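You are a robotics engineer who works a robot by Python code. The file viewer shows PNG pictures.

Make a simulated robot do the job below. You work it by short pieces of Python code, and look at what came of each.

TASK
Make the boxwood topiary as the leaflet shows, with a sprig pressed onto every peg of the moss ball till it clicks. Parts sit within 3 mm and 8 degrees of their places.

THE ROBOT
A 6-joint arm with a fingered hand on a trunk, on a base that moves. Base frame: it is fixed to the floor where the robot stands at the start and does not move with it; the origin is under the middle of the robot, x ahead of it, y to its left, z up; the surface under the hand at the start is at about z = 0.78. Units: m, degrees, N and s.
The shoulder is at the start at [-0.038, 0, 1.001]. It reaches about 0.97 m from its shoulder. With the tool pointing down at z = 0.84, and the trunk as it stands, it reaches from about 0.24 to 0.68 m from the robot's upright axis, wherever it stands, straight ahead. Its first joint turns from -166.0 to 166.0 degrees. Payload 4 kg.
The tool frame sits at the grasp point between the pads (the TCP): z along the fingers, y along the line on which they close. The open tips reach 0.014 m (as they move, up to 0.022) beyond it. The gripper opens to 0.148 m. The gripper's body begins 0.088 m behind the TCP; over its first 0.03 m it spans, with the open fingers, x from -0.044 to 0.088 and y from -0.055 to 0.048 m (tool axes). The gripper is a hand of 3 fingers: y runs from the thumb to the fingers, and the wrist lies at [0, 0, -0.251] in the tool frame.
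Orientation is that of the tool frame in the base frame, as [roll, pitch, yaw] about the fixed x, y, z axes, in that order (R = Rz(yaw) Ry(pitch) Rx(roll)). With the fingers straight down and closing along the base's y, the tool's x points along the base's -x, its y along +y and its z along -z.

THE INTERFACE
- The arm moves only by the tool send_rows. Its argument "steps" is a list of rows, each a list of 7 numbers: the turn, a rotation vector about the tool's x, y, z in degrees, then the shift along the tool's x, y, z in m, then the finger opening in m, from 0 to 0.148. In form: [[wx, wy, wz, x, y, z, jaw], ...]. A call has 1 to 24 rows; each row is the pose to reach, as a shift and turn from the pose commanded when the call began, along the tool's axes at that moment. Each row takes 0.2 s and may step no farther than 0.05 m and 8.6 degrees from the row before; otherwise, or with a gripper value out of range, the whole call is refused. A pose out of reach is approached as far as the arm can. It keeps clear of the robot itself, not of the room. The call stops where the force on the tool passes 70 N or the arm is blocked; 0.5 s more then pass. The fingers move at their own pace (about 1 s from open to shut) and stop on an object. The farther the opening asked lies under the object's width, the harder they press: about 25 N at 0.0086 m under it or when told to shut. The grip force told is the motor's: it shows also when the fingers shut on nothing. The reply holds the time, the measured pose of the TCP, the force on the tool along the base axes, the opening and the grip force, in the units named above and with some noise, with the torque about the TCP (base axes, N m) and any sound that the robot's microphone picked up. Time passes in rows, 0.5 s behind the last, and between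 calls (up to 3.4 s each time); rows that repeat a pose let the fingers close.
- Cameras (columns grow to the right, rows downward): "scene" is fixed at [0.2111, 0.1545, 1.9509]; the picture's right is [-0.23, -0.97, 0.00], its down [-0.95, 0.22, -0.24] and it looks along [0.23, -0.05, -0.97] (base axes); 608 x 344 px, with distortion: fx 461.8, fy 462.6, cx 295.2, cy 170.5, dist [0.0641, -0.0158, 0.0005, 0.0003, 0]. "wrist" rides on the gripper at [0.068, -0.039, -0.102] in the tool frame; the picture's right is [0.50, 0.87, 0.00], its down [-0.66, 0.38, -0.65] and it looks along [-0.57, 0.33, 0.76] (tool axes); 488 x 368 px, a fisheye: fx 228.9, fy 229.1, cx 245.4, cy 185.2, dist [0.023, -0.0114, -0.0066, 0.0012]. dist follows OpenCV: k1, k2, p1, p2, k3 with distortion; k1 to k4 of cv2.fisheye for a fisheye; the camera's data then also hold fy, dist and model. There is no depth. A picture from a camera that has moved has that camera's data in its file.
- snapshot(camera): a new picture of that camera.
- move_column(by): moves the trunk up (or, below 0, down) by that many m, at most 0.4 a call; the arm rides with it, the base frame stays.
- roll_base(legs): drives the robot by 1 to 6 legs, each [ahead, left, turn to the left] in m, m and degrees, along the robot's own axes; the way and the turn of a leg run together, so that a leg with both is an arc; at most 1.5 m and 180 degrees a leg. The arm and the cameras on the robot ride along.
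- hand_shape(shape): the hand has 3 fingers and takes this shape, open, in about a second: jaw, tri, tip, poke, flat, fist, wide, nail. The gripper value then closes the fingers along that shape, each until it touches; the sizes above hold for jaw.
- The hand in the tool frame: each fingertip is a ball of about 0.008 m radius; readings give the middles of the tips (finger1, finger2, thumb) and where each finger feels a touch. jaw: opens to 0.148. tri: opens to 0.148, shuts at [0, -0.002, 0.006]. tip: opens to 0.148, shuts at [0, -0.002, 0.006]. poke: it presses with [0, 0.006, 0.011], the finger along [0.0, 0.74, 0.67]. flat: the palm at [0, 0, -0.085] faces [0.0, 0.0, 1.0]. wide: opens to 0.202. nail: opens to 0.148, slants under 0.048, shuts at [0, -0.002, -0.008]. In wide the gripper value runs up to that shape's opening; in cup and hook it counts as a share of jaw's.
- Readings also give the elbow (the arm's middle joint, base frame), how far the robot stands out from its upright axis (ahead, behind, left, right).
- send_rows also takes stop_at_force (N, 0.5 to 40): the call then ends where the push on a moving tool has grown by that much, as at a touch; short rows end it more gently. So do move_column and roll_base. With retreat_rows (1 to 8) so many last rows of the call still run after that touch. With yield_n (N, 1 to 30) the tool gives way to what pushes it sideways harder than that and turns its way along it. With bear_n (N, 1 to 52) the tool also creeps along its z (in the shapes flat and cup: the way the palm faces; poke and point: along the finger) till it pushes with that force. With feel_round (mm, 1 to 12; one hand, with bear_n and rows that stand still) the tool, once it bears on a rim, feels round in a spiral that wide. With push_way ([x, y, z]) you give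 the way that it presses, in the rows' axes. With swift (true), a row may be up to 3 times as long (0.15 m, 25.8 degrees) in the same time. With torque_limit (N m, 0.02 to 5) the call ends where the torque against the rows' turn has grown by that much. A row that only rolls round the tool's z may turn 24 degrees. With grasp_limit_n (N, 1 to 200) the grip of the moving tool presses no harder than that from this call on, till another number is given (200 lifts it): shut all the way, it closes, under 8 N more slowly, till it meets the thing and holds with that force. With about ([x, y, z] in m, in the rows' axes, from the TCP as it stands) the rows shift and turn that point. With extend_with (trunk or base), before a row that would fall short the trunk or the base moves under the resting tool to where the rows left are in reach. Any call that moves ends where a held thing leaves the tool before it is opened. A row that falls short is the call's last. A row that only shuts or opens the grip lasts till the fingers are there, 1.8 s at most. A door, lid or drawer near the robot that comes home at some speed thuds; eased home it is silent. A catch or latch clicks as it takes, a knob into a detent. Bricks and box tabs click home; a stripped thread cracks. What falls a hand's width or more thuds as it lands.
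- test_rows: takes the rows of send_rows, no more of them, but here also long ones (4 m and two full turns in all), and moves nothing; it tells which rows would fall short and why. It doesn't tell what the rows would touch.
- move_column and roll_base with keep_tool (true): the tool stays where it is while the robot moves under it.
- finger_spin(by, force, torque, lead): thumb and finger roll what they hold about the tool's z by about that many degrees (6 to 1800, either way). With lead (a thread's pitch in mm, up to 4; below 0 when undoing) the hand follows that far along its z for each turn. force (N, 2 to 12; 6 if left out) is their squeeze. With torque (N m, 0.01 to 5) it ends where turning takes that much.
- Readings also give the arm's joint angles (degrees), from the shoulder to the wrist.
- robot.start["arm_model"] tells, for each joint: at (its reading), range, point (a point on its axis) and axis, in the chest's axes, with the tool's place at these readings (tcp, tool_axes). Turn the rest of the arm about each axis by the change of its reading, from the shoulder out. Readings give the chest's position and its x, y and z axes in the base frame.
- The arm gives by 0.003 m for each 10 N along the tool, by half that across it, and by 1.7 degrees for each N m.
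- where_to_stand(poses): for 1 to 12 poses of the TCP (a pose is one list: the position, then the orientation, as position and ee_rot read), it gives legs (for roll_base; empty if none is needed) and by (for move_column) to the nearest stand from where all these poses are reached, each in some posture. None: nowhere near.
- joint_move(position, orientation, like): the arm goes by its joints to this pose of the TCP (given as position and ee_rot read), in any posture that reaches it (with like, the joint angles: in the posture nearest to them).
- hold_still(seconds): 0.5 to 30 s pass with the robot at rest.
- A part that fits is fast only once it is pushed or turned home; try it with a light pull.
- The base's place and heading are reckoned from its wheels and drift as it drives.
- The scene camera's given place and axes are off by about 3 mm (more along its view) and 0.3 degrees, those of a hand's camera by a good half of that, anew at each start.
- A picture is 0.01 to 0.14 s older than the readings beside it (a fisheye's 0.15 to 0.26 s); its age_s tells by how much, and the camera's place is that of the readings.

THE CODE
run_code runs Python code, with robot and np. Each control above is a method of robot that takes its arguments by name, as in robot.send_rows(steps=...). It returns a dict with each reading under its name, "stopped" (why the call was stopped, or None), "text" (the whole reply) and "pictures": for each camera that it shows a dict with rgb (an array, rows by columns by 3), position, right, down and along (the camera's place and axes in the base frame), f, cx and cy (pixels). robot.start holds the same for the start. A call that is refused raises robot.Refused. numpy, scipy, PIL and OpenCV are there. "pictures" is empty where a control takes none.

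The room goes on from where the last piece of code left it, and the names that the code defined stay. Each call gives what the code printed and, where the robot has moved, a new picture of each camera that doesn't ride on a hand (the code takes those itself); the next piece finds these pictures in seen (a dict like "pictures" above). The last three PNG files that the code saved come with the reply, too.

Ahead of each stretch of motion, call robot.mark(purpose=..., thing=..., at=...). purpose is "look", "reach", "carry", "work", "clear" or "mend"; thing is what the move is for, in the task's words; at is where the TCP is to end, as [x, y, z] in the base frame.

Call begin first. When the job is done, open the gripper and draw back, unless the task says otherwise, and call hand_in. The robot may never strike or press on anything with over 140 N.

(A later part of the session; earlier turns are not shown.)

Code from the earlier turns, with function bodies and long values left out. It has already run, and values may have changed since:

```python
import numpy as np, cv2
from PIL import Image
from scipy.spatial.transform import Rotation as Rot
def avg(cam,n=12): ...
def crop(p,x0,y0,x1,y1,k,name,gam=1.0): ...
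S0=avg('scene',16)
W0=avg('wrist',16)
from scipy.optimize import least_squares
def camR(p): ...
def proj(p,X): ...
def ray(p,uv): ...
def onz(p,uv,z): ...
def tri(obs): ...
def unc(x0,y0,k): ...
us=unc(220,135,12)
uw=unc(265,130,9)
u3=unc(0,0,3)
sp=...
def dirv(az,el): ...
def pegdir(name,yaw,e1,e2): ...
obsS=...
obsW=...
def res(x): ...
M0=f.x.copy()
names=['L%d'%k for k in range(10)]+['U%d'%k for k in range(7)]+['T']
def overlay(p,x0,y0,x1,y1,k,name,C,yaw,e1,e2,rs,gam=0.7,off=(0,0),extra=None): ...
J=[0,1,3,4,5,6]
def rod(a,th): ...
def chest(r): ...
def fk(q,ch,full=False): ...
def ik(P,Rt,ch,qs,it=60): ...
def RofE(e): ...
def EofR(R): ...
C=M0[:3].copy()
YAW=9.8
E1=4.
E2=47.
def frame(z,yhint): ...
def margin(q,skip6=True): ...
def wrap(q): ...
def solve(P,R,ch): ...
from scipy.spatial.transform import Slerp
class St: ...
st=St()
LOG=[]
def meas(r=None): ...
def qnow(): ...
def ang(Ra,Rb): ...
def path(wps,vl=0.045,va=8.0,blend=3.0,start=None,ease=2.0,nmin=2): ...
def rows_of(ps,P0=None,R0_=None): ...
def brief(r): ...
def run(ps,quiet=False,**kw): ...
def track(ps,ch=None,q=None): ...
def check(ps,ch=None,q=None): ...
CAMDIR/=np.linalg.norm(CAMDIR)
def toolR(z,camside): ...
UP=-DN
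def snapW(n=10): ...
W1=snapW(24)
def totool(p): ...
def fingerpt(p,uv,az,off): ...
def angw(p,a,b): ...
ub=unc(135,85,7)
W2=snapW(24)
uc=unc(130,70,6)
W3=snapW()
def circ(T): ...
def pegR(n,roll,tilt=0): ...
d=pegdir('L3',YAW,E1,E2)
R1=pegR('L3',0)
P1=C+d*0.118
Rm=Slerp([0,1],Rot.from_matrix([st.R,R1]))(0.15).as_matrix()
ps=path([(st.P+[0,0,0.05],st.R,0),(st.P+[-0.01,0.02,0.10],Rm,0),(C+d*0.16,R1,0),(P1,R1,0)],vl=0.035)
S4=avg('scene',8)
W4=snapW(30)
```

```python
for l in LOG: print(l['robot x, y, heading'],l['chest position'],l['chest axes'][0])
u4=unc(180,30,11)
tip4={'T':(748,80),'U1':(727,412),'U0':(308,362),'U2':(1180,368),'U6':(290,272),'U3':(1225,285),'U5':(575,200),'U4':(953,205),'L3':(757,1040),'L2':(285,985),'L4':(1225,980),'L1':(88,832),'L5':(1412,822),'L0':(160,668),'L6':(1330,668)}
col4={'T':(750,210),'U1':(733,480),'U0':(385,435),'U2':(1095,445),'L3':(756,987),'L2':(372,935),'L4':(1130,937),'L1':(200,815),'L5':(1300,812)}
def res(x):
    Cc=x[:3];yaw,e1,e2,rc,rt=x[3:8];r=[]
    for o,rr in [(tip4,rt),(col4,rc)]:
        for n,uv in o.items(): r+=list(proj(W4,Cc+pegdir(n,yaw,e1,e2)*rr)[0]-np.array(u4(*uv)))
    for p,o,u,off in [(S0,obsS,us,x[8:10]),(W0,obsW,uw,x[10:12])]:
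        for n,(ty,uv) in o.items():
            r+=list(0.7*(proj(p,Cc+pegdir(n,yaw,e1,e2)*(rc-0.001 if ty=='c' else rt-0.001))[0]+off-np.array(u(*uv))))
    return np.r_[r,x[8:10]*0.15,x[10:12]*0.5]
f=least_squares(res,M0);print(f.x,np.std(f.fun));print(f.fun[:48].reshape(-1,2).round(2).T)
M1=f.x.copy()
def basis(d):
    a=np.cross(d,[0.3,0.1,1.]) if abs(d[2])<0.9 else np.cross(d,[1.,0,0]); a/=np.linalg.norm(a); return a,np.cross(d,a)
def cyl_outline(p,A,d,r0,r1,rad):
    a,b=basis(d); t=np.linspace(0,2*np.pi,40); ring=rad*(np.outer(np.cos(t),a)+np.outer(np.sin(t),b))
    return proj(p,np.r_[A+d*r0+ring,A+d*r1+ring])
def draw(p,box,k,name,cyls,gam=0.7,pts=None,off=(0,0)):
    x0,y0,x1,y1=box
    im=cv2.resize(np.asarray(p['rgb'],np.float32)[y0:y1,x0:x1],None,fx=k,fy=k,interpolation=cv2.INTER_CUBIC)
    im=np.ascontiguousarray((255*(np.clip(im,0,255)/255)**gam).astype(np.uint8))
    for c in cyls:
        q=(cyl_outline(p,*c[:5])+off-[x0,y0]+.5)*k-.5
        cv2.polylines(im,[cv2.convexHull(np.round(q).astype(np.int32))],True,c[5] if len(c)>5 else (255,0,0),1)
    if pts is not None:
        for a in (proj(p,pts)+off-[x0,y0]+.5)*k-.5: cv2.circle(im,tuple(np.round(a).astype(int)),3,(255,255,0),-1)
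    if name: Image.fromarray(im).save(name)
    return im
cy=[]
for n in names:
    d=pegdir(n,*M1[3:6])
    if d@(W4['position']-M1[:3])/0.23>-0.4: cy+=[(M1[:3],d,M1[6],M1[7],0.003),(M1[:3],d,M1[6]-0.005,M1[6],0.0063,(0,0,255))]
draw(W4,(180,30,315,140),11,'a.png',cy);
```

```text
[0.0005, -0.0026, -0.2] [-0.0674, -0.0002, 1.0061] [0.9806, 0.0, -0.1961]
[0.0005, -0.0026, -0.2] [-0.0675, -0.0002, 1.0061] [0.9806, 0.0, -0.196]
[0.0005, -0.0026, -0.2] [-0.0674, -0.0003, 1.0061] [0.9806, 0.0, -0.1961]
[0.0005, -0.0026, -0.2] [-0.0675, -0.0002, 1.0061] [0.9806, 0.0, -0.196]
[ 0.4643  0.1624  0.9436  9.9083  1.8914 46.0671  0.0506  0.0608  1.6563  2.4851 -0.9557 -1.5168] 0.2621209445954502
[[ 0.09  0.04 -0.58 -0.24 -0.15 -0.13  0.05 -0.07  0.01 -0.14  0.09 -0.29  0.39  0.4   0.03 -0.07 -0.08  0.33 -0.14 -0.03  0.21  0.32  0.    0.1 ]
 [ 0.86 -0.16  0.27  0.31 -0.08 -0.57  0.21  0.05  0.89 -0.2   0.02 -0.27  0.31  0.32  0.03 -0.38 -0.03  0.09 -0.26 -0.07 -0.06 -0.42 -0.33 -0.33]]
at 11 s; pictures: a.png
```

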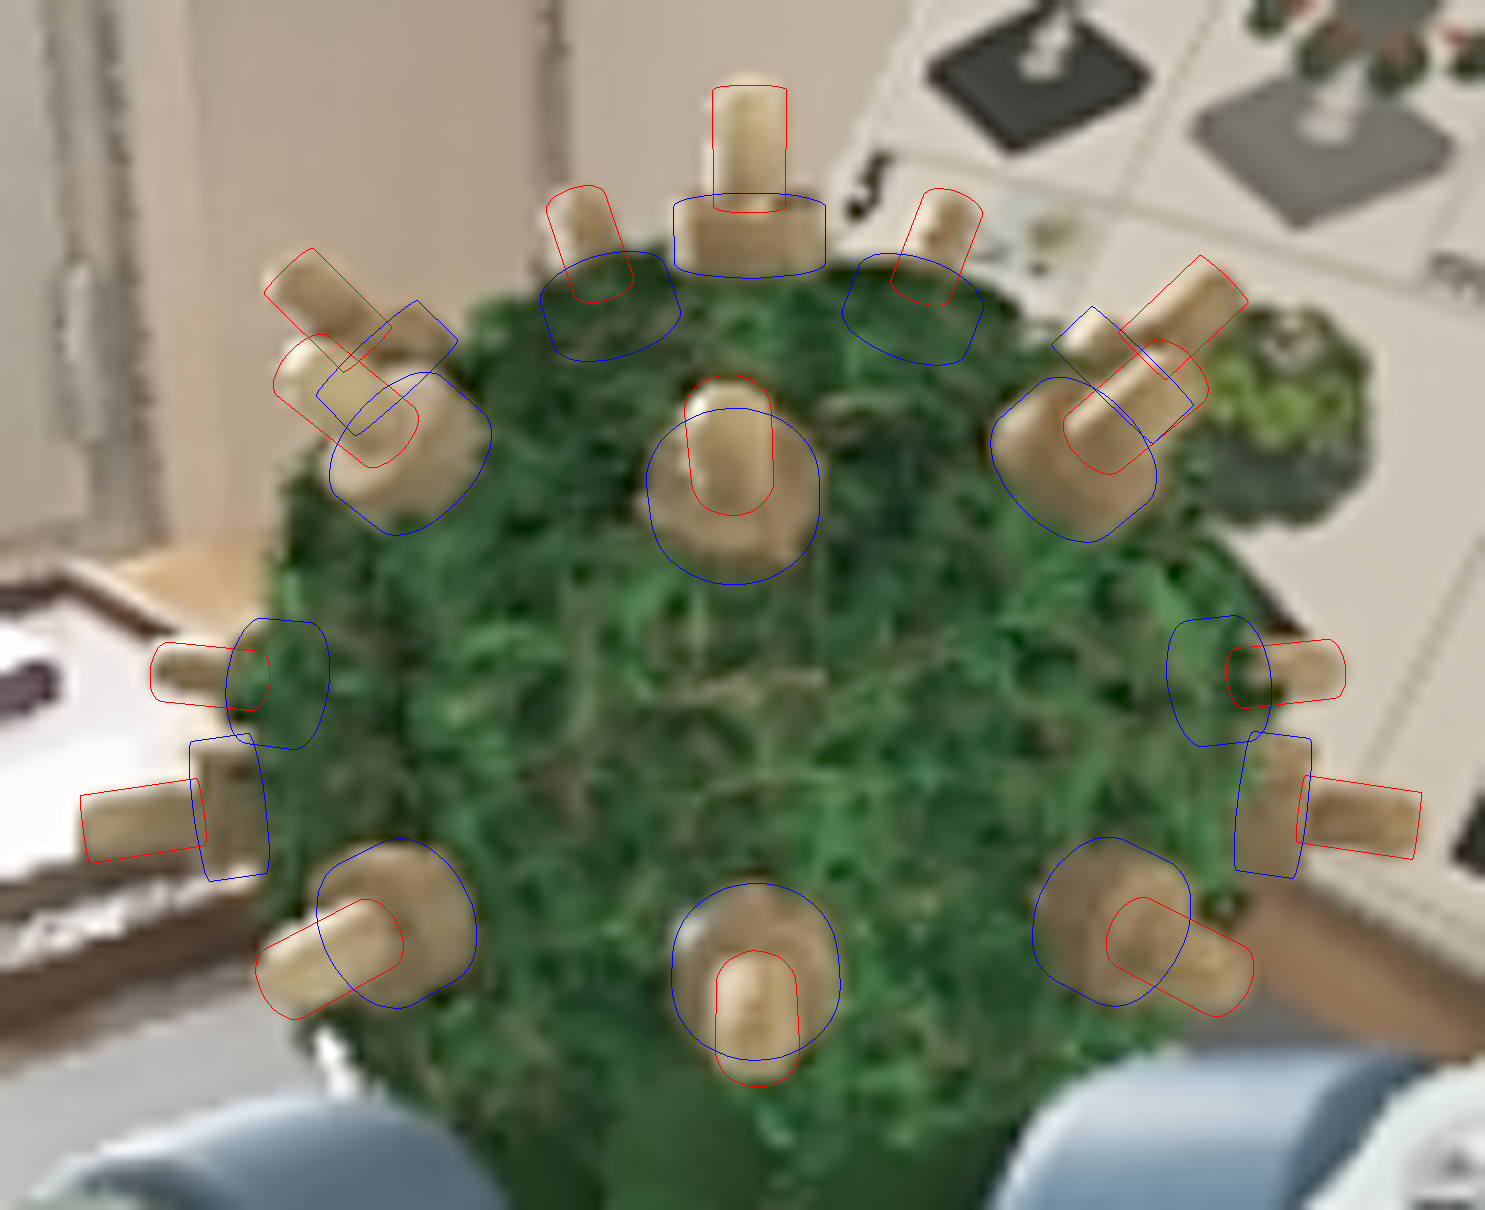

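```python
def tile(items,name,half=12,k=14,cols=4,gam=0.6):
    ims=[]
    for p,(u,v),lab in items:
        u=int(round(u));v=int(round(v))
        im=cv2.getRectSubPix(np.asarray(p['rgb'],np.float32),(2*half+1,2*half+1),(u,v))
        im=cv2.resize(im,None,fx=k,fy=k,interpolation=cv2.INTER_CUBIC)
        lo,hi=np.percentile(im,1),np.percentile(im,99); im=np.ascontiguousarray((255*np.clip((im-lo)/(hi-lo),0,1)**0.8).astype(np.uint8))
        c=int((half+.5)*k); cv2.drawMarker(im,(c,c),(255,0,0),cv2.MARKER_CROSS,10,1); cv2.putText(im,'%s %d,%d'%(lab,u,v),(3,15),0,0.5,(255,255,0),1); ims.append(im)
    while len(ims)%cols: ims.append(np.zeros_like(ims[0]))
    Image.fromarray(np.vstack([np.hstack(ims[i:i+cols]) for i in range(0,len(ims),cols)])).save(name)
yw=np.radians(9.9);ex=np.array([np.cos(yw),np.sin(yw),0]);ey=np.array([-np.sin(yw),np.cos(yw),0])
PC=np.array([0.463,0.161,0.8145]);h=0.078
LM={'NR':PC-h*ex-h*ey,'NL':PC-h*ex+h*ey,'FR':PC+h*ex-h*ey,'FL':PC+h*ex+h*ey,'NRb':PC-h*ex-h*ey-[0,0,0.022],'FRb':PC+h*ex-h*ey-[0,0,0.022]}
V={'S0':S0,'W0':W0,'W1':W1,'W2':W2,'W4':W4}
it=[]
for v,ks in [('S0',['NR','NL','FR','FL']),('W0',['NR','NL','FR','NRb']),('W1',['NR','NRb']),('W2',['NR','NRb']),('W4',['NL','FR','FRb','NRb'])]:
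    for k_ in ks: it.append((V[v],proj(V[v],LM[k_])[0],v+k_))
tile(it,'a.png')
crop(S4,295,160,345,210,24,'b.png',0.6)
```

```text
at 11 s; pictures: a.png, b.png
```

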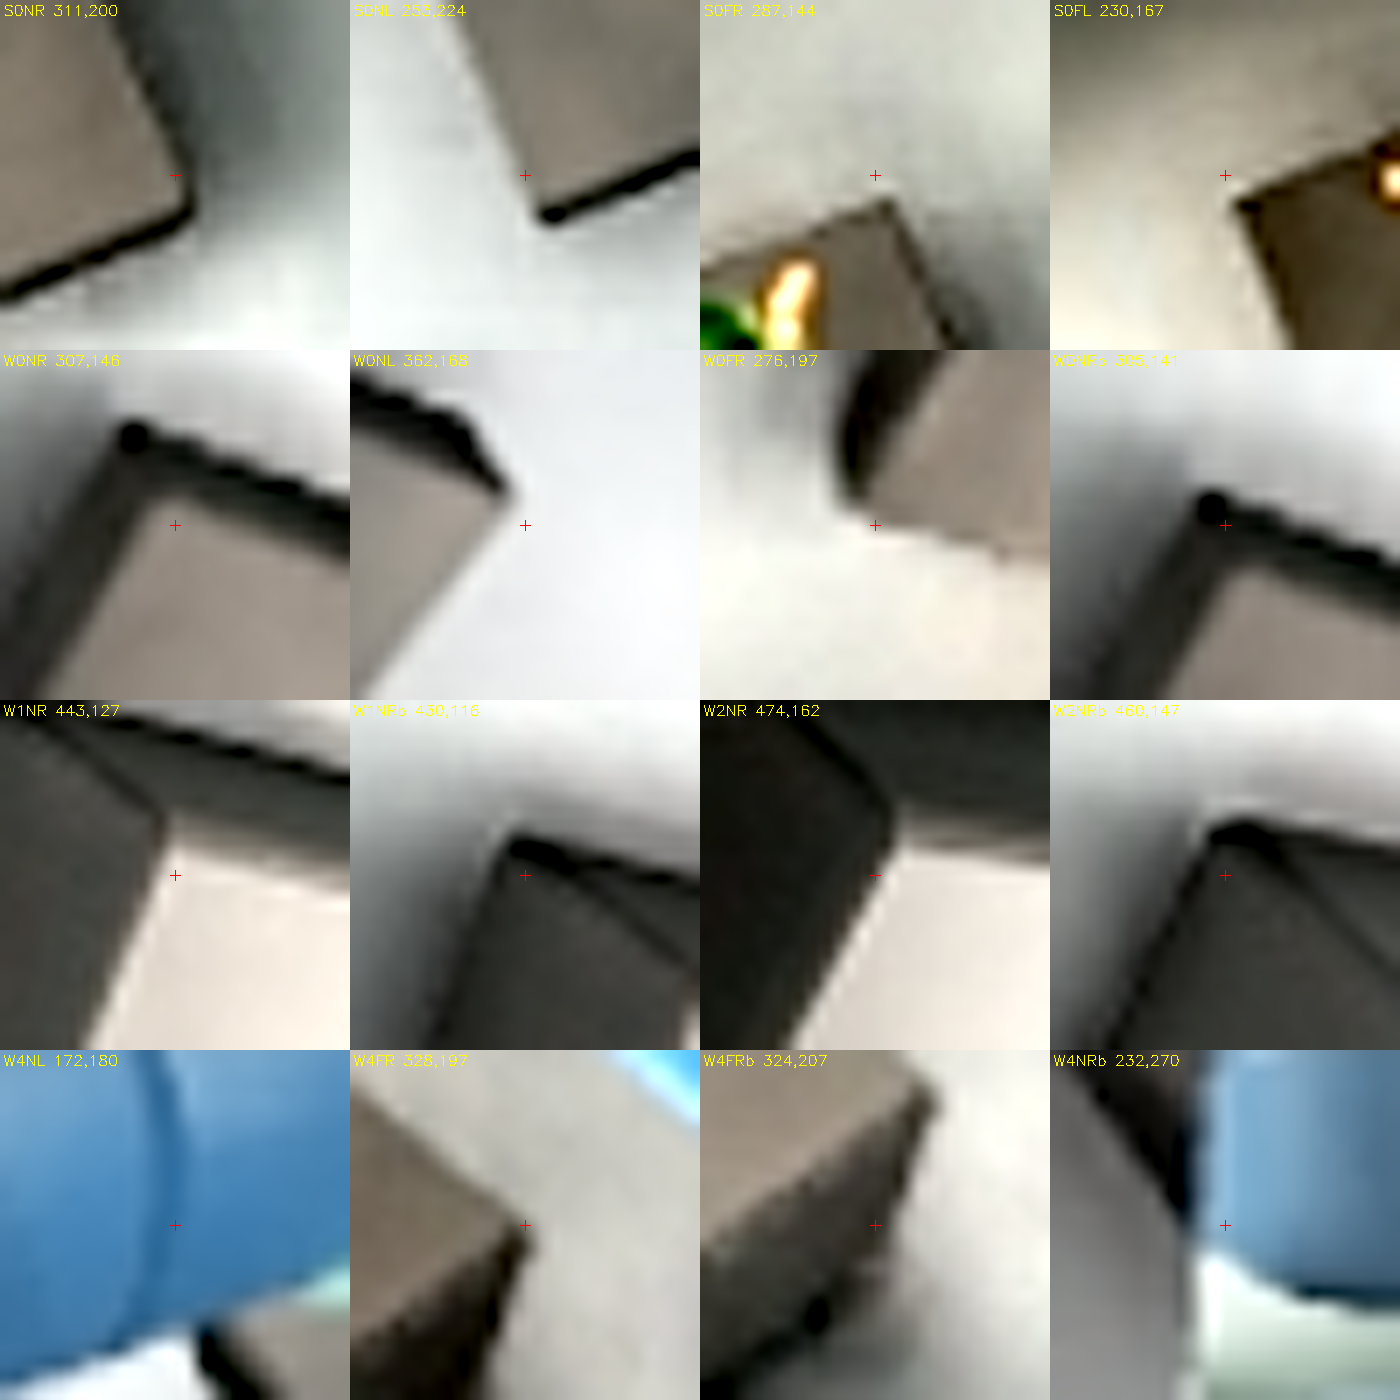

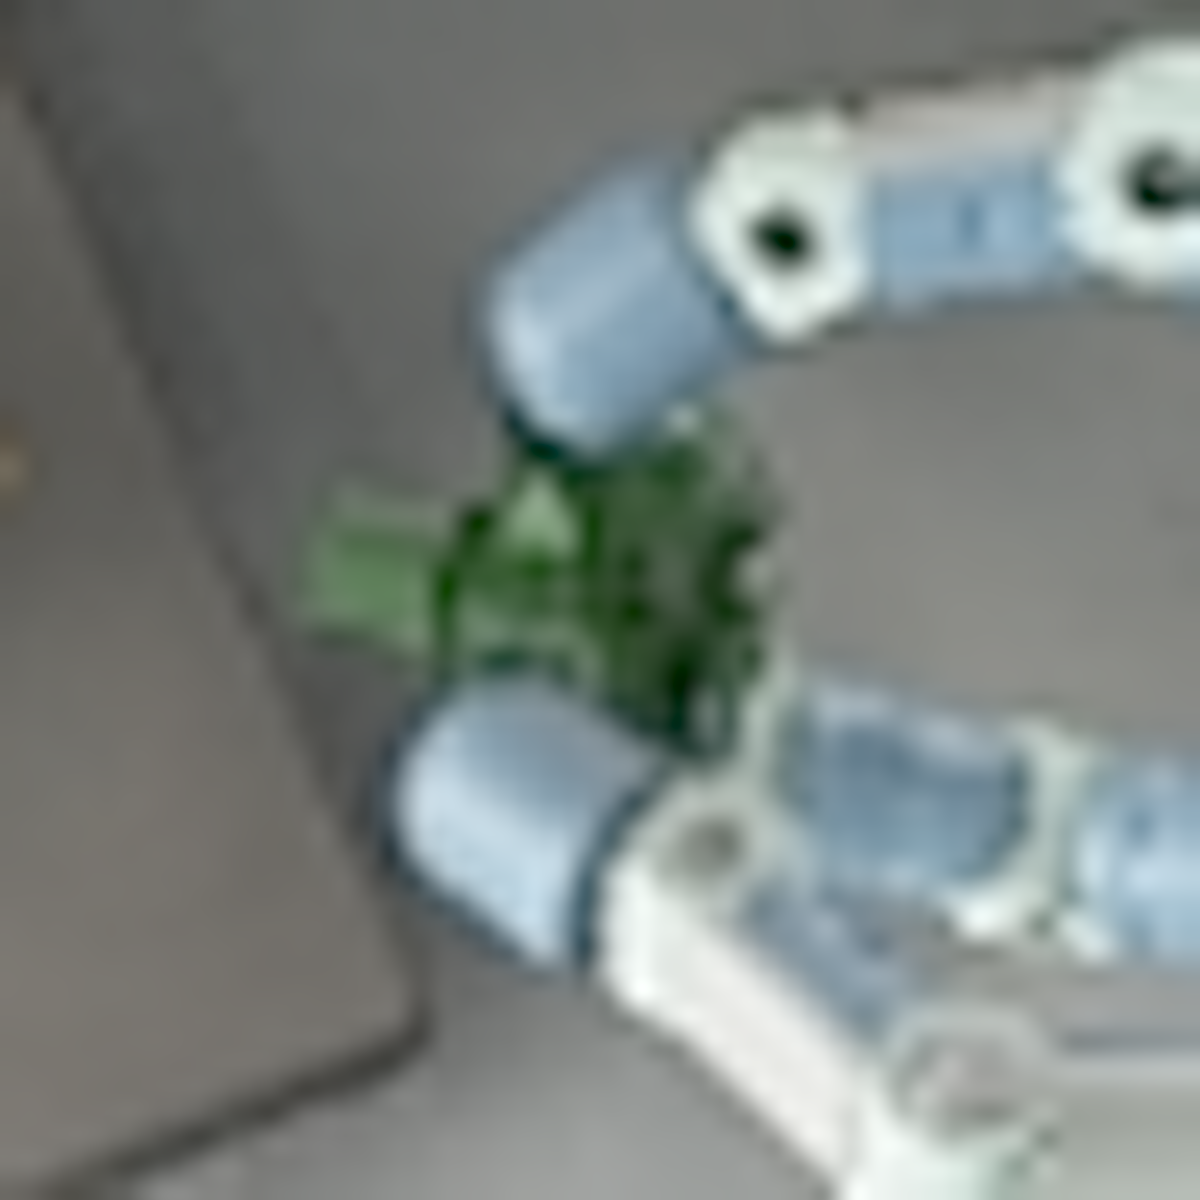

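```python
def adj(p,h,n=None):
    """camera p with mount correction h (camera axes: shift mm, turn deg) and a pose offset n (base, mm)"""
    q=dict(p);Rc=camR(p).T; q['position']=p['position']+Rc@h[:3]*1e-3+(0 if n is None else n[:3]*1e-3)
    Rn=Rc@Rot.from_rotvec(np.radians(h[3:6])).as_matrix()
    if n is not None and len(n)>3: Rn=Rot.from_rotvec(np.radians(n[3:6])).as_matrix()@Rn
    q['right'],q['down'],q['along']=Rn.T; return q
corn={'S0':{'NR':(312.2,200.7),'NL':(253.9,226.3),'FR':(288.1,145.5),'FL':(230.2,169.0)},
'W0':{'NR':(305.7,143.7),'NL':(361.2,166),'FR':(274.1,195.8),'NRb':(303.4,138.5)},
'W1':{'NR':(442.3,123.2),'NRb':(428.4,112.6)},'W2':{'NR':(475.6,157.7),'NRb':(458.8,143)},'W4':{'FR':(328.7,197.5)}}
free=[]  # lists of (view,uv,sigma)
for a,b,c,e in [((1134,501),(646,363),ub(791,272),uc(702,588)),((1155,398),(540,434),u3(571,585),u3(537,722)),((1035,447),(692,480),u3(910,586),u3(937,722)),((1001,370),(662,555),u3(877,722),u3(891,845)),((1118,323),(521,516),u3(601,720),u3(583,843)),((1177,299),(451,497),u3(473,714),None)]:
    free.append([('S0',u3(*a),0.6),('W0',u3(*b),0.7),('W1',c,1.2)]+([('W2',e,1.8)] if e else []))
for a,b in sp[5:10]: free.append([('S0',u3(*a),0.6),('W0',u3(*b),0.7)])
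for a,b in [((757,60),(667,343)),((897,85),(835,373)),((685,86),(578,378)),((765,370),(690,727)),((805,305),(722,660)),((730,293),(635,648))]: free.append([('W1',ub(*a),0.8),('W2',uc(*b),0.8)])
free.append([('S0',u3(692,284),0.7),('W0',u3(808,722),0.7),('W4',unc(255,0,9)(878,1275),1.0)])
free.append([('S0',u3(828,70),0.7),('W0',u3(620,795),0.7),('W4',u3(1344,432),1.0)])
X0=np.array([tri([(V[v],uv) for v,uv,s_ in o])[0] for o in free])
u5=unc(295,160,24)
wv=['W0','W1','W2','W4']
def corners(Cc,yaw,h,zt,zb):
    yw=np.radians(yaw);ex=np.array([np.cos(yw),np.sin(yw),0]);ey=np.array([-np.sin(yw),np.cos(yw),0]);o={}
    for n,a,b in [('NR',-1,-1),('NL',-1,1),('FR',1,-1),('FL',1,1)]:
        o[n]=np.r_[Cc[:2],zt]+h*(a*ex+b*ey);o[n+'b']=np.r_[Cc[:2],zb]+h*(a*ex+b*ey)
    return o
def res(x,out=False):
    Cc=x[:3];yaw,e1,e2,rc,rt,h,zt,zb=x[3:11];hw=x[11:17];hs=x[17:23];nn=x[23:47].reshape(4,6);X=x[47:].reshape(-1,3)
    cam={v:adj(V[v],hw,nn[i]) for i,v in enumerate(wv)};cam['S0']=adj(S0,hs);r=[]
    for o,rr in [(tip4,rt),(col4,rc)]:
        for n,uv in o.items(): r+=list((proj(cam['W4'],Cc+pegdir(n,yaw,e1,e2)*rr)[0]-np.array(u4(*uv)))/0.4)
    for v,o,u in [('S0',obsS,us),('W0',obsW,uw)]:
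        for n,(ty,uv) in o.items(): r+=list((proj(cam[v],Cc+pegdir(n,yaw,e1,e2)*(rc-0.001 if ty=='c' else rt-0.0013))[0]-np.array(u(*uv)))/0.4)
    K=corners(Cc,yaw,h,zt,zb)
    for v,o in corn.items():
        for n,uv in o.items(): r+=list((proj(cam[v],K[n])[0]-uv)/0.5)
    for Xi,o in zip(X,free):
        for v,uv,s_ in o: r+=list((proj(cam[v],Xi)[0]-uv)/s_)
    tp=W4['P']+nn[3,:3]*1e-3+W4['tips']@W4['R'].T
    r+=list((proj(cam['S0'],tp[[0,2]])-np.array([u5(575,365),u5(490,760)])).ravel()/1.0)
    r+=list(hw/[1.6,1.6,1.6,.17,.17,.17])+list(hs/[3,3,5,.3,.3,.3])+list((nn/[.5,.5,.5,.05,.05,.05]).ravel())
    return cam if out else np.array(r)
x0=np.r_[M1[:8],0.078,0.8145,0.792,np.zeros(36),X0.ravel()]
f=least_squares(res,x0,loss='soft_l1',f_scale=1.5,x_scale='jac');x=f.x
sd=np.sqrt(np.diag(np.linalg.inv(f.jac.T@f.jac)))
print(x[:11],sd[:11]);print('hw',x[11:17],sd[11:17]);print('hs',x[17:23]);print(x[23:47].reshape(4,6));print(np.std(f.fun),np.abs(f.fun).max());print(x[47:].reshape(-1,3))
BA=x.copy();cams=res(x,True)
cen=circ(W4['tips'])[0];print('stem tip in scene',proj(cams['S0'],W4['P']+W4['R']@(cen+[0,0,0.02])),u5(305,555))
print('stem base at grasp: tool z',0.8184-x[10])
```

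```text
[ 0.4623  0.1593  0.944   9.7856  2.0931 46.2111  0.0502  0.0603  0.0787  0.8142  0.7908] [0.001  0.0011 0.0012 0.1756 0.3188 0.2394 0.0003 0.0003 0.0004 0.0013 0.0014]
hw [-0.6241  1.2825  0.223   0.0116  0.1674  0.0037] [0.716  0.6401 1.2665 0.0992 0.1086 0.1144]
hs [ 0.5503 -4.4556  4.2662 -0.02   -0.0565  0.1467]
[[-0.0716  0.6341  0.0808  0.0286 -0.0046  0.0319]
 [ 0.01    0.5039 -0.4754  0.0036  0.0073 -0.0075]
 [ 0.4885 -1.4642 -0.126  -0.0152 -0.0054 -0.0162]
 [-0.5366 -0.2062  0.5837  0.0126 -0.0079  0.0007]]
0.6612534544449281 2.928364419629111
[[ 0.4477 -0.1141  0.812 ]
 [ 0.5313 -0.1564  0.8119]
 [ 0.5136 -0.0455  0.8109]
 [ 0.5858 -0.0337  0.8139]
 [ 0.6047 -0.1439  0.8131]
 [ 0.6143 -0.1992  0.8132]
 [ 0.5135 -0.0454  0.8105]
 [ 0.5226 -0.1013  0.8108]
 [ 0.5323 -0.1566  0.8089]
 [ 0.5413 -0.2115  0.8106]
 [ 0.5494 -0.2664  0.8136]
 [ 0.4274 -0.1212  0.8017]
 [ 0.4266 -0.1054  0.804 ]
 [ 0.4303 -0.1289  0.806 ]
 [ 0.4515 -0.1152  0.8286]
 [ 0.4438 -0.1133  0.8278]
 [ 0.4438 -0.121   0.8279]
 [ 0.7385  0.211   0.7858]
 [ 0.8737  0.0543  0.8557]]
stem tip in scene [[308.6335 181.5871]] (307.2291666666667, 182.64583333333334)
stem base at grasp: tool z 0.02764203939811527
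at 11 s; pictures: none, as the robot has not moved
```

```python
from scipy.ndimage import map_coordinates, gaussian_filter
HW=BA[11:17].copy();HS=BA[17:23].copy()
C=BA[:3].copy();YAW=9.8;E1=2.0;E2=46.0;RC=0.0502;RT=0.0605;RPIN=0.003;RCOL=0.0063
done=[]
# nominal camera mount in the tool frame, from all pictures so far
_t=[totool(w) for w in (W0,W1,W2,W3,W4)]
CAMP=np.array([0.068,-0.039,-0.102]);CAMR=Rot.from_matrix([camR(t).T for t in _t]).mean().as_matrix()
print(np.mean([t['position'] for t in _t],0),CAMR.T)
def toolpose(p):
    R=camR(p).T@CAMR.T; return p['position']-R@CAMP,R
def hullpts(p,X,step=0.8):
    q=proj(p,X);idx=cv2.convexHull(q.astype(np.float32),returnPoints=False).ravel();c=q[idx].mean(0);Xs=[];Ns=[]
    for a,b in zip(idx,np.roll(idx,-1)):
        e=q[b]-q[a];L=np.linalg.norm(e)
        if L<1e-6: continue
        n=np.array([e[1],-e[0]])/L; n*=np.sign(n@(q[a]-c)); m=max(1,int(L/step))
        for t in (np.arange(m)+.5)/m: Xs.append(X[a]*(1-t)+X[b]*t);Ns.append(n)
    return np.array(Xs),np.array(Ns),q[idx].astype(np.float32)
def rings(d,spec,n=24):
    a,b=basis(d);t=np.arange(n)*2*np.pi/n;u=np.outer(np.cos(t),a)+np.outer(np.sin(t),b)
    return np.vstack([d*r+u*rad for r,rad in spec])
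def fitball(p,C0,pegs=None,show=None,prior=0.003,box=None,rng=(4,2.5,1.5,1.5),freeyaw=False):
    im=np.asarray(p['rgb'],np.float32); lum=im.sum(2)+30
    tan=(im[...,0]-im[...,1])/lum; lin=(im[...,0]-0.72*im[...,1])
    Cc=C0.copy(); pegs=pegs or [n for n in names if n not in done];dy=0.
    for R_ in rng:
        O=[]
        for n in pegs:
            d=pegdir(n,YAW+dy,E1,E2);v=p['position']-(Cc+d*RC);v/=np.linalg.norm(v)
            if d@v<0.15: continue
            X1,N1,h1=hullpts(p,Cc+rings(d,[(RC,RPIN),(RT-0.0008,RPIN),(RT+0.0002,RPIN-0.0008)]));X2,N2,h2=hullpts(p,Cc+rings(d,[(RC,RCOL),(RC-0.005,RCOL)]))
            for X,N,h in [(X1,N1,h2),(X2,N2,h1)]:
                q=proj(p,X)
                for Xi,ni,qi in zip(X,N,q):
                    if cv2.pointPolygonTest(h,(float(qi[0]),float(qi[1])),True)>-1.0 or (Xi-Cc)@d<RC-0.003: continue
                    s=np.arange(-R_-1.5,R_+1.51,0.25);uv=qi+np.outer(s,ni)
                    tp=map_coordinates(tan,uv.T[::-1],order=1);lp=map_coordinates(lin,uv.T[::-1],order=1)
                    g=tp[:-12]-tp[12:];j=np.argmax(g-0.003*np.abs(s[6:-6]))+6
                    if tp[j-6]<0.02 or tp[j+6]>-0.02: continue
                    mid=(lp[j-6]+lp[j+6])/2;seg=lp[j-6:j+7]-mid;z=np.where((seg[:-1]>0)&(seg[1:]<=0))[0]
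                    if len(z)!=1: continue
                    z=z[0];so=s[j-6+z]+0.25*seg[z]/(seg[z]-seg[z+1]);O.append((Xi-Cc,ni,qi+ni*so,n))
        if len(O)<8: print('too few edge points',len(O));return Cc,None
        Xr=np.array([o[0] for o in O]);N=np.array([o[1] for o in O]);U=np.array([o[2] for o in O])
        def rs(x):
            Xx=Xr@rod(UP,np.radians(x[4]-dy)).T
            return np.r_[(((proj(p,x[:3]+Xx)-U)*N).sum(1)+x[3])/0.5,(x[:3]-C0)/prior,x[3]/0.15,x[4]/(3 if freeyaw else 0.01)]
        f=least_squares(rs,np.r_[Cc,0,dy],loss='soft_l1',x_scale=[1e-3]*3+[1,1]);Cc=f.x[:3];dy=f.x[4]
    cov=np.linalg.inv(f.jac.T@f.jac)
    print('ball',Cc,'d mm',((Cc-C0)*1e3).round(1),'sd',(np.sqrt(np.diag(cov))[:3]*1e3).round(2),'n',len(O),sorted(set(o[3] for o in O)),'rms px',(np.std(f.fun[:-5])*.5).round(2),'grow',f.x[3].round(2),'dyaw',round(dy,2))
    if show:
        c=proj(p,Cc)[0]; box=box or (max(0,int(c[0]-80)),max(0,int(c[1]-65)),int(c[0]+80),int(c[1]+75));cy=[]
        for n in pegs:
            d=pegdir(n,YAW+dy,E1,E2)
            if d@(p['position']-Cc)/np.linalg.norm(p['position']-Cc)>-0.1: cy+=[(Cc,d,RC,RT,RPIN),(Cc,d,RC-0.005,RC,RCOL,(0,0,255))]
        o=draw(p,box,8,None,cy)
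        for a in (U-box[:2]+.5)*8-.5: cv2.circle(o,tuple(np.round(a).astype(int)),1,(255,255,0),-1)
        Image.fromarray(o).save(show)
    return Cc,dy
Cw,_=fitball(adj(W4,HW),C,show='a.png')
print(toolpose(W4)[0],W4['P'],st.P, fk(qnow(),chest(st.r))[0])
for l in LOG: print(np.array(l['position'])-fk(np.array(l['joint angles'])[J],chest(l))[0])
```

```text
[ 0.0674 -0.0383 -0.1023] [[ 0.5006  0.8657  0.0003]
 [-0.6553  0.3791 -0.6534]
 [-0.5657  0.3269  0.757 ]]
ball [0.4625 0.159  0.9439] d mm [ 0.3 -0.3 -0.1] sd [0.36 0.69 0.33] n 129 ['L2', 'L3', 'L4', 'U0', 'U1', 'U2'] rms px 0.37 grow 0.17 dyaw -0.0
[0.4082 0.0536 0.9506] [0.4089 0.0547 0.9517] [0.4092 0.0537 0.9492] [0.4081 0.054  0.9507]
[0.0001 0.0002 0.001 ]
[-0.0002 -0.0008  0.0004]
[ 0.0001 -0.0006  0.0004]
[0.0008 0.0007 0.001 ]
at 11 s; pictures: a.png
```

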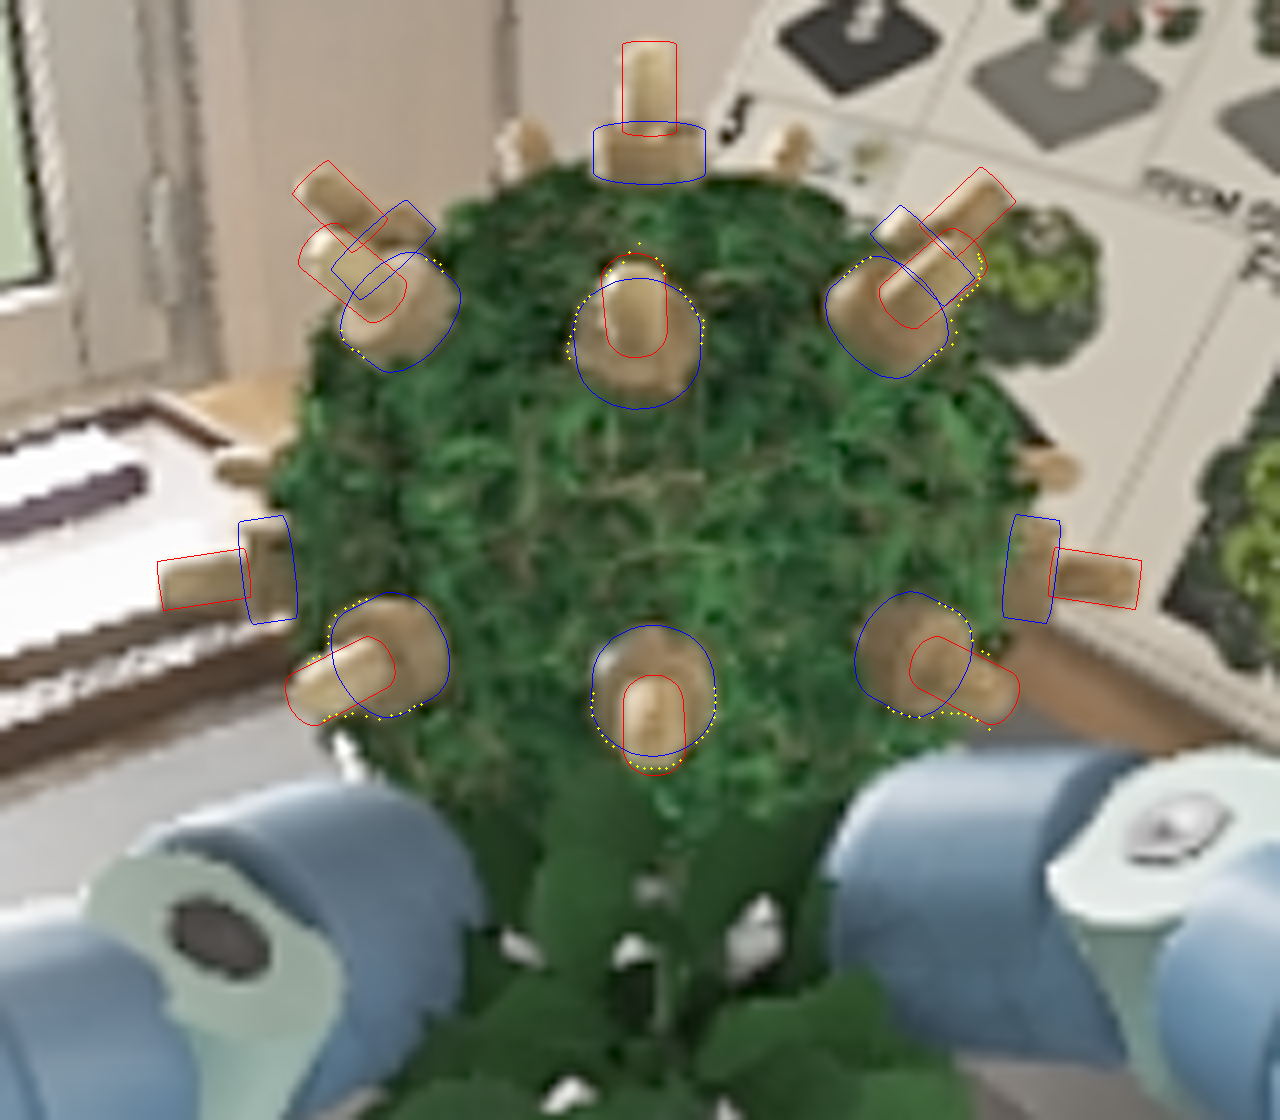

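```python
def snapW(n=10):
    p=avg('wrist',n); P,R=meas(); Pc,Rc=toolpose(p); Pf,Rf=fk(qnow(),chest(st.r))
    p['Pall']=np.array([P,Pc,Pf]); p['P']=(P+Pc+Pf)/3; p['R']=Rot.from_matrix([R,Rc]).mean().as_matrix(); p['tips']=np.array(st.r['fingertips'])
    p['position']=p['P']+p['R']@CAMP; p['right'],p['down'],p['along']=(p['R']@CAMR).T
    return p
d=pegdir('L3',YAW,E1,E2); R1=pegR('L3',0); stem=np.array([-0.002,0.0046,0.028])
P2=C+d*(RT+0.004)-R1@stem
r=run(path([(P2+d*0.01,R1,0),(P2,R1,0)],vl=0.01))
W5=snapW(16);S5=avg('scene',16)
print(W5['Pall']-P2, circ(st.r['fingertips']))
Cw,_=fitball(adj(W5,HW),C,show='a.png')
print('peg tip in tool',W5['R'].T@(Cw+d*RT-W5['P']))
draw(adj(S5,HS),(280,160,330,205),24,'b.png',[(C,d,RC,RT,RPIN),(C,d,RT+0.004,RT+0.016,0.006,(0,0,255))],gam=0.6);
```

```text
t: 12.3 | position: [0.4167, 0.0789, 0.952] | ee_rot: [-94.2, -59.7, -22.5] | ft_force: [-1.0, 0.4, -0.3] | torque: [-0.02, 0.04, 0.01] | gripper_width: 0.0335 | finger_force: 14.0 | fingertips: [[0.0218, 0.0122, 0.005], [-0.0245, 0.0144, 0.0048], [-0.0002, -0.0196, 0.0051]] | touch: [[0.0163, 0.0111, 0.0047], [-0.0199, 0.0126, 0.0057], [-0.0014, -0.0154, 0.0052]] | joint angles: [23.0, 24.8, 0.0, 129.4, 94.0, 91.3, -44.1] | joints allow a turn about the tool's z of: [210.0, -120.0]
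  err mm [-2.2  1.1  0.7] deg 0.27
[[-0.0022  0.0011  0.0007]
 [-0.0014  0.0006  0.0007]
 [-0.0014  0.      0.0007]] (array([-0.0017,  0.005 ,  0.0049]), np.float64(0.024628033735722022))
ball [0.4617 0.1588 0.9438] d mm [-0.6 -0.4 -0.2] sd [0.39 0.71 0.34] n 66 ['U0', 'U1', 'U2'] rms px 0.44 grow 0.16 dyaw -0.0
peg tip in tool [-0.002   0.0063  0.0316]
at 12 s; pictures: scene, a.png, b.png
```

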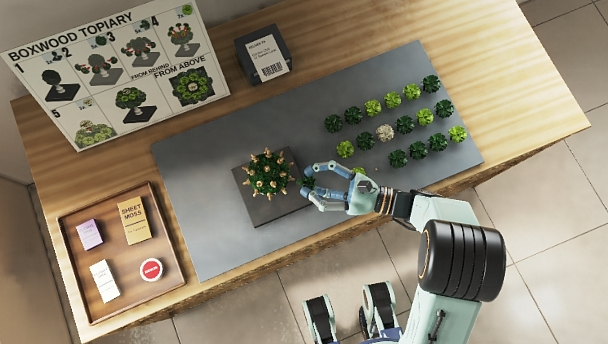

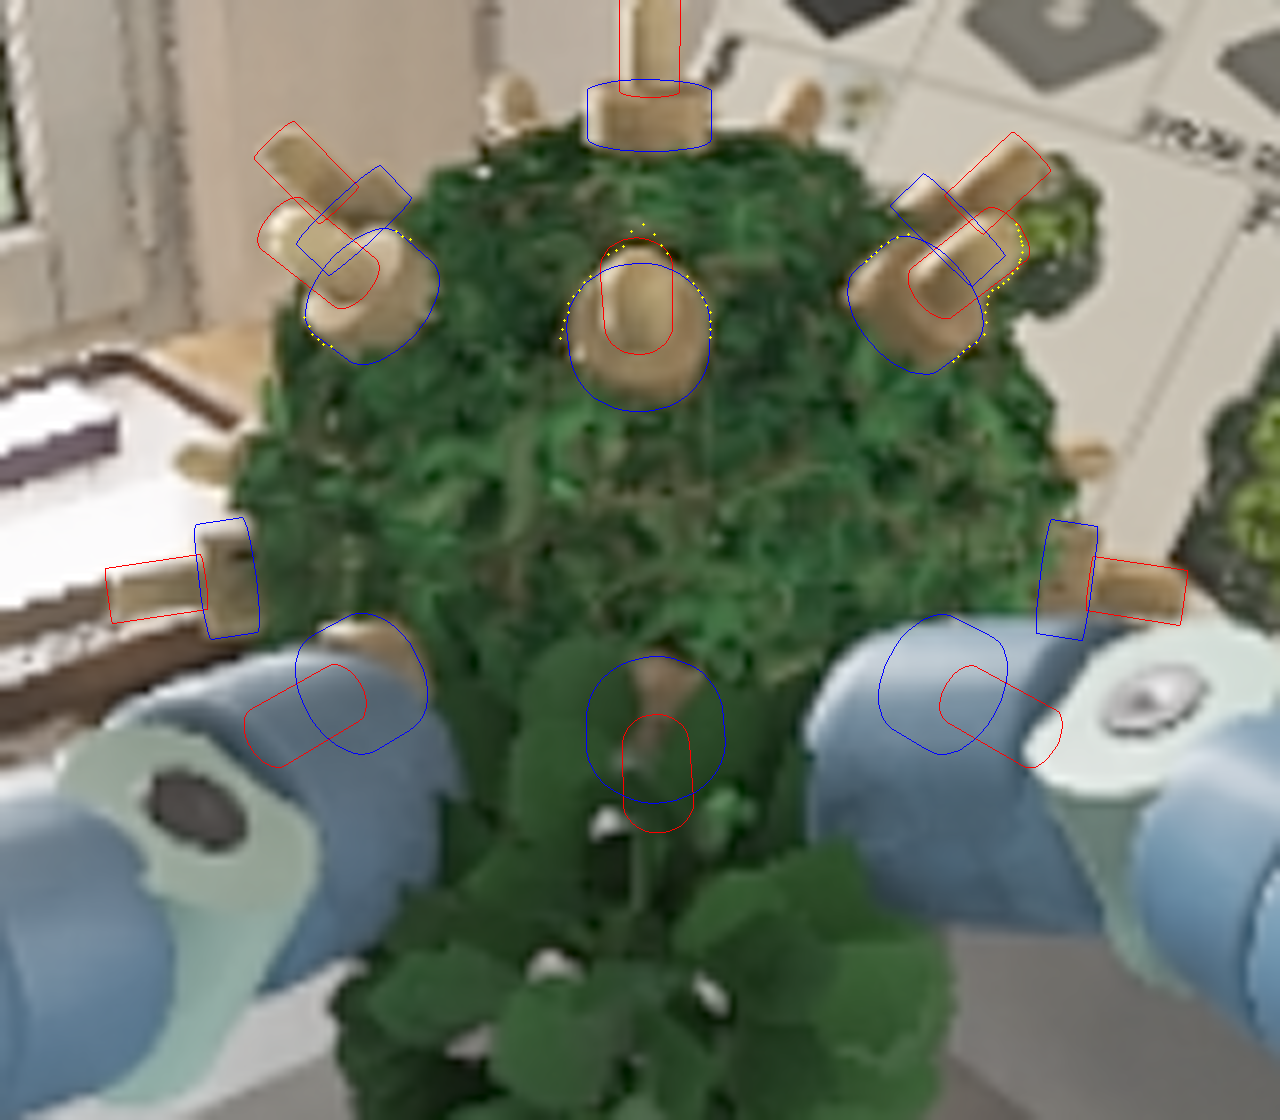

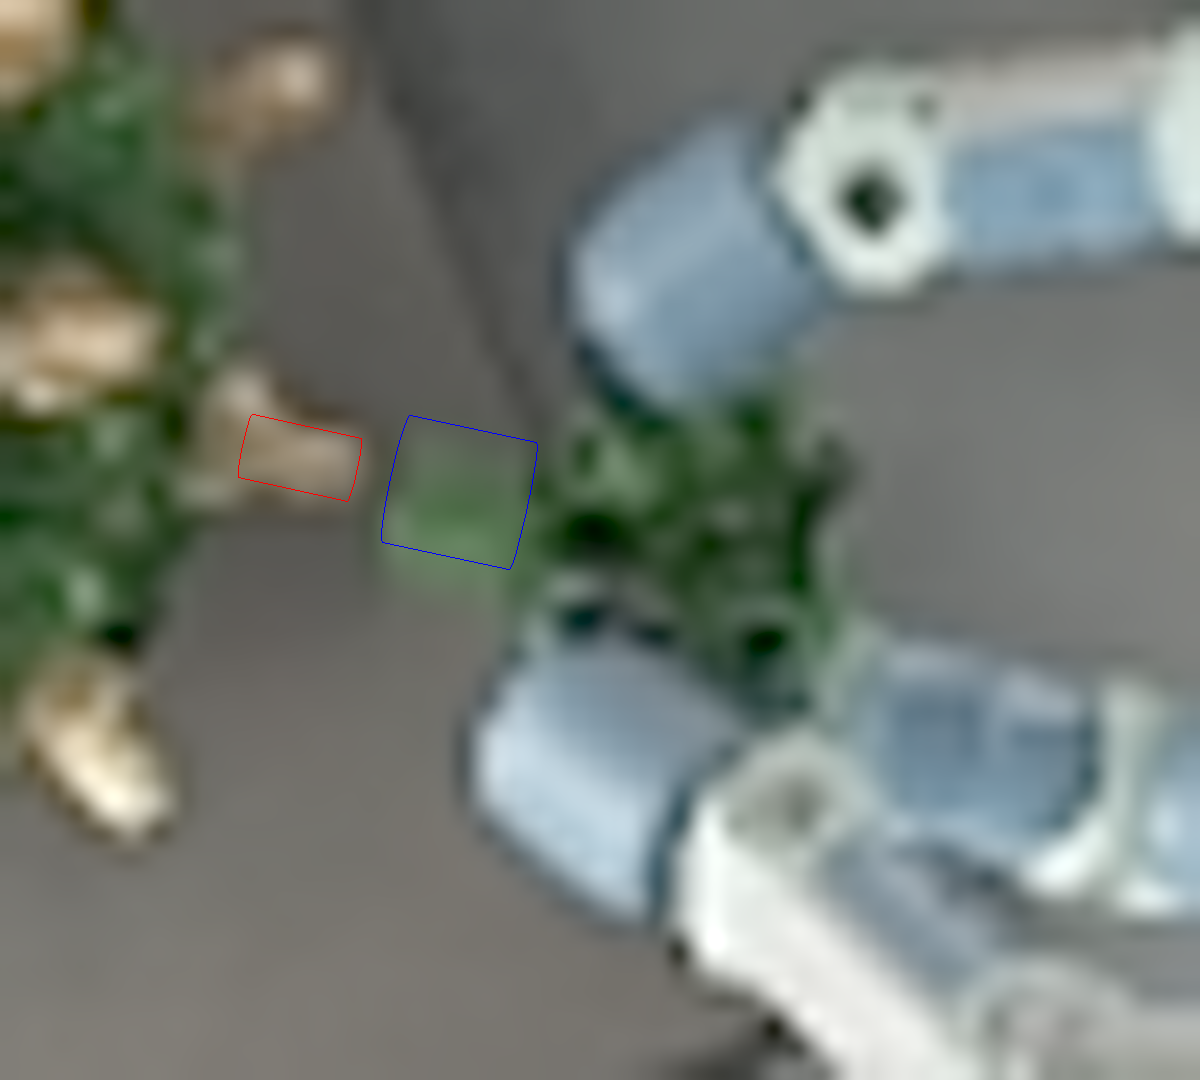

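```python
rt_=R1@np.array([0.5,0.866,0]);up_=R1@CAMDIR
Pa=st.P+rt_*0.0027-up_*0.0008
robot.mark(purpose='work',thing='dark sprig',at=list(Pa-d*0.015))
ps=[(Pa,R1,0),(Pa,R1,0)]+[(Pa-d*0.002*i,R1,0) for i in range(1,9)]
r=run(ps,stop_at_force=5)
def axial(n,stem):
    P,R=meas();d=pegdir(n,YAW,E1,E2);X=P+R@stem-C;side=np.cross(UP,d) if n!='T' else np.array([0,1.,0]);side/=np.linalg.norm(side);up=np.cross(d,side);F=np.array(st.r.get('mean force',st.r['ft_force']))
    print('stem r %.4f side %.4f up %.4f | F out %.1f side %.1f up %.1f'%(X@d,X@side,X@up,F@d,F@side,F@up),st.r['stopped'])
axial('L3',stem)
W6=snapW(12);S6=avg('scene',12)
Cw,_=fitball(adj(W6,HW),C,show='a.png')
draw(adj(S6,HS),(280,160,330,205),24,'b.png',[(C,d,RC,RT,RPIN)],gam=0.6);
```

```text
t: 15.1 | position: [0.4264, 0.0901, 0.9509] | ee_rot: [-94.2, -59.7, -22.5] | ft_force: [-1.1, 0.4, 0.2] | torque: [0.02, 0.02, -0.02] | gripper_width: 0.034 | finger_force: 19.9 | fingertips: [[0.0201, 0.0134, 0.0048], [-0.0245, 0.0144, 0.0048], [-0.0004, -0.0192, 0.0054]] | touch: [[0.015, 0.0113, 0.005], [-0.0204, 0.014, 0.0056], [-0.0013, -0.0151, 0.0048]] | joint angles: [20.8, 25.2, 0.0, 128.7, 96.0, 90.3, -43.9] | joints allow a turn about the tool's z of: [210.0, -120.0] | heard: snap | stopped in row 10: the force on the tool changed by as much as was asked; the commanded pose now lies on the row's line, as far along as the tool got
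  err mm [0. 0. 0.] deg 0.0
stem r 0.0501 side 0.0013 up 0.0000 | F out 0.1 side -1.2 up 0.2 stopped in row 10: the force on the tool changed by as much as was asked; the commanded pose now lies on the row's line, as far along as the tool got
ball [0.4621 0.157  0.9443] d mm [-0.2 -2.3  0.3] sd [0.3  0.55 0.27] n 72 ['U0', 'U1', 'U2'] rms px 0.35 grow 0.12 dyaw -0.0
at 15 s; pictures: scene, a.png, b.png
```

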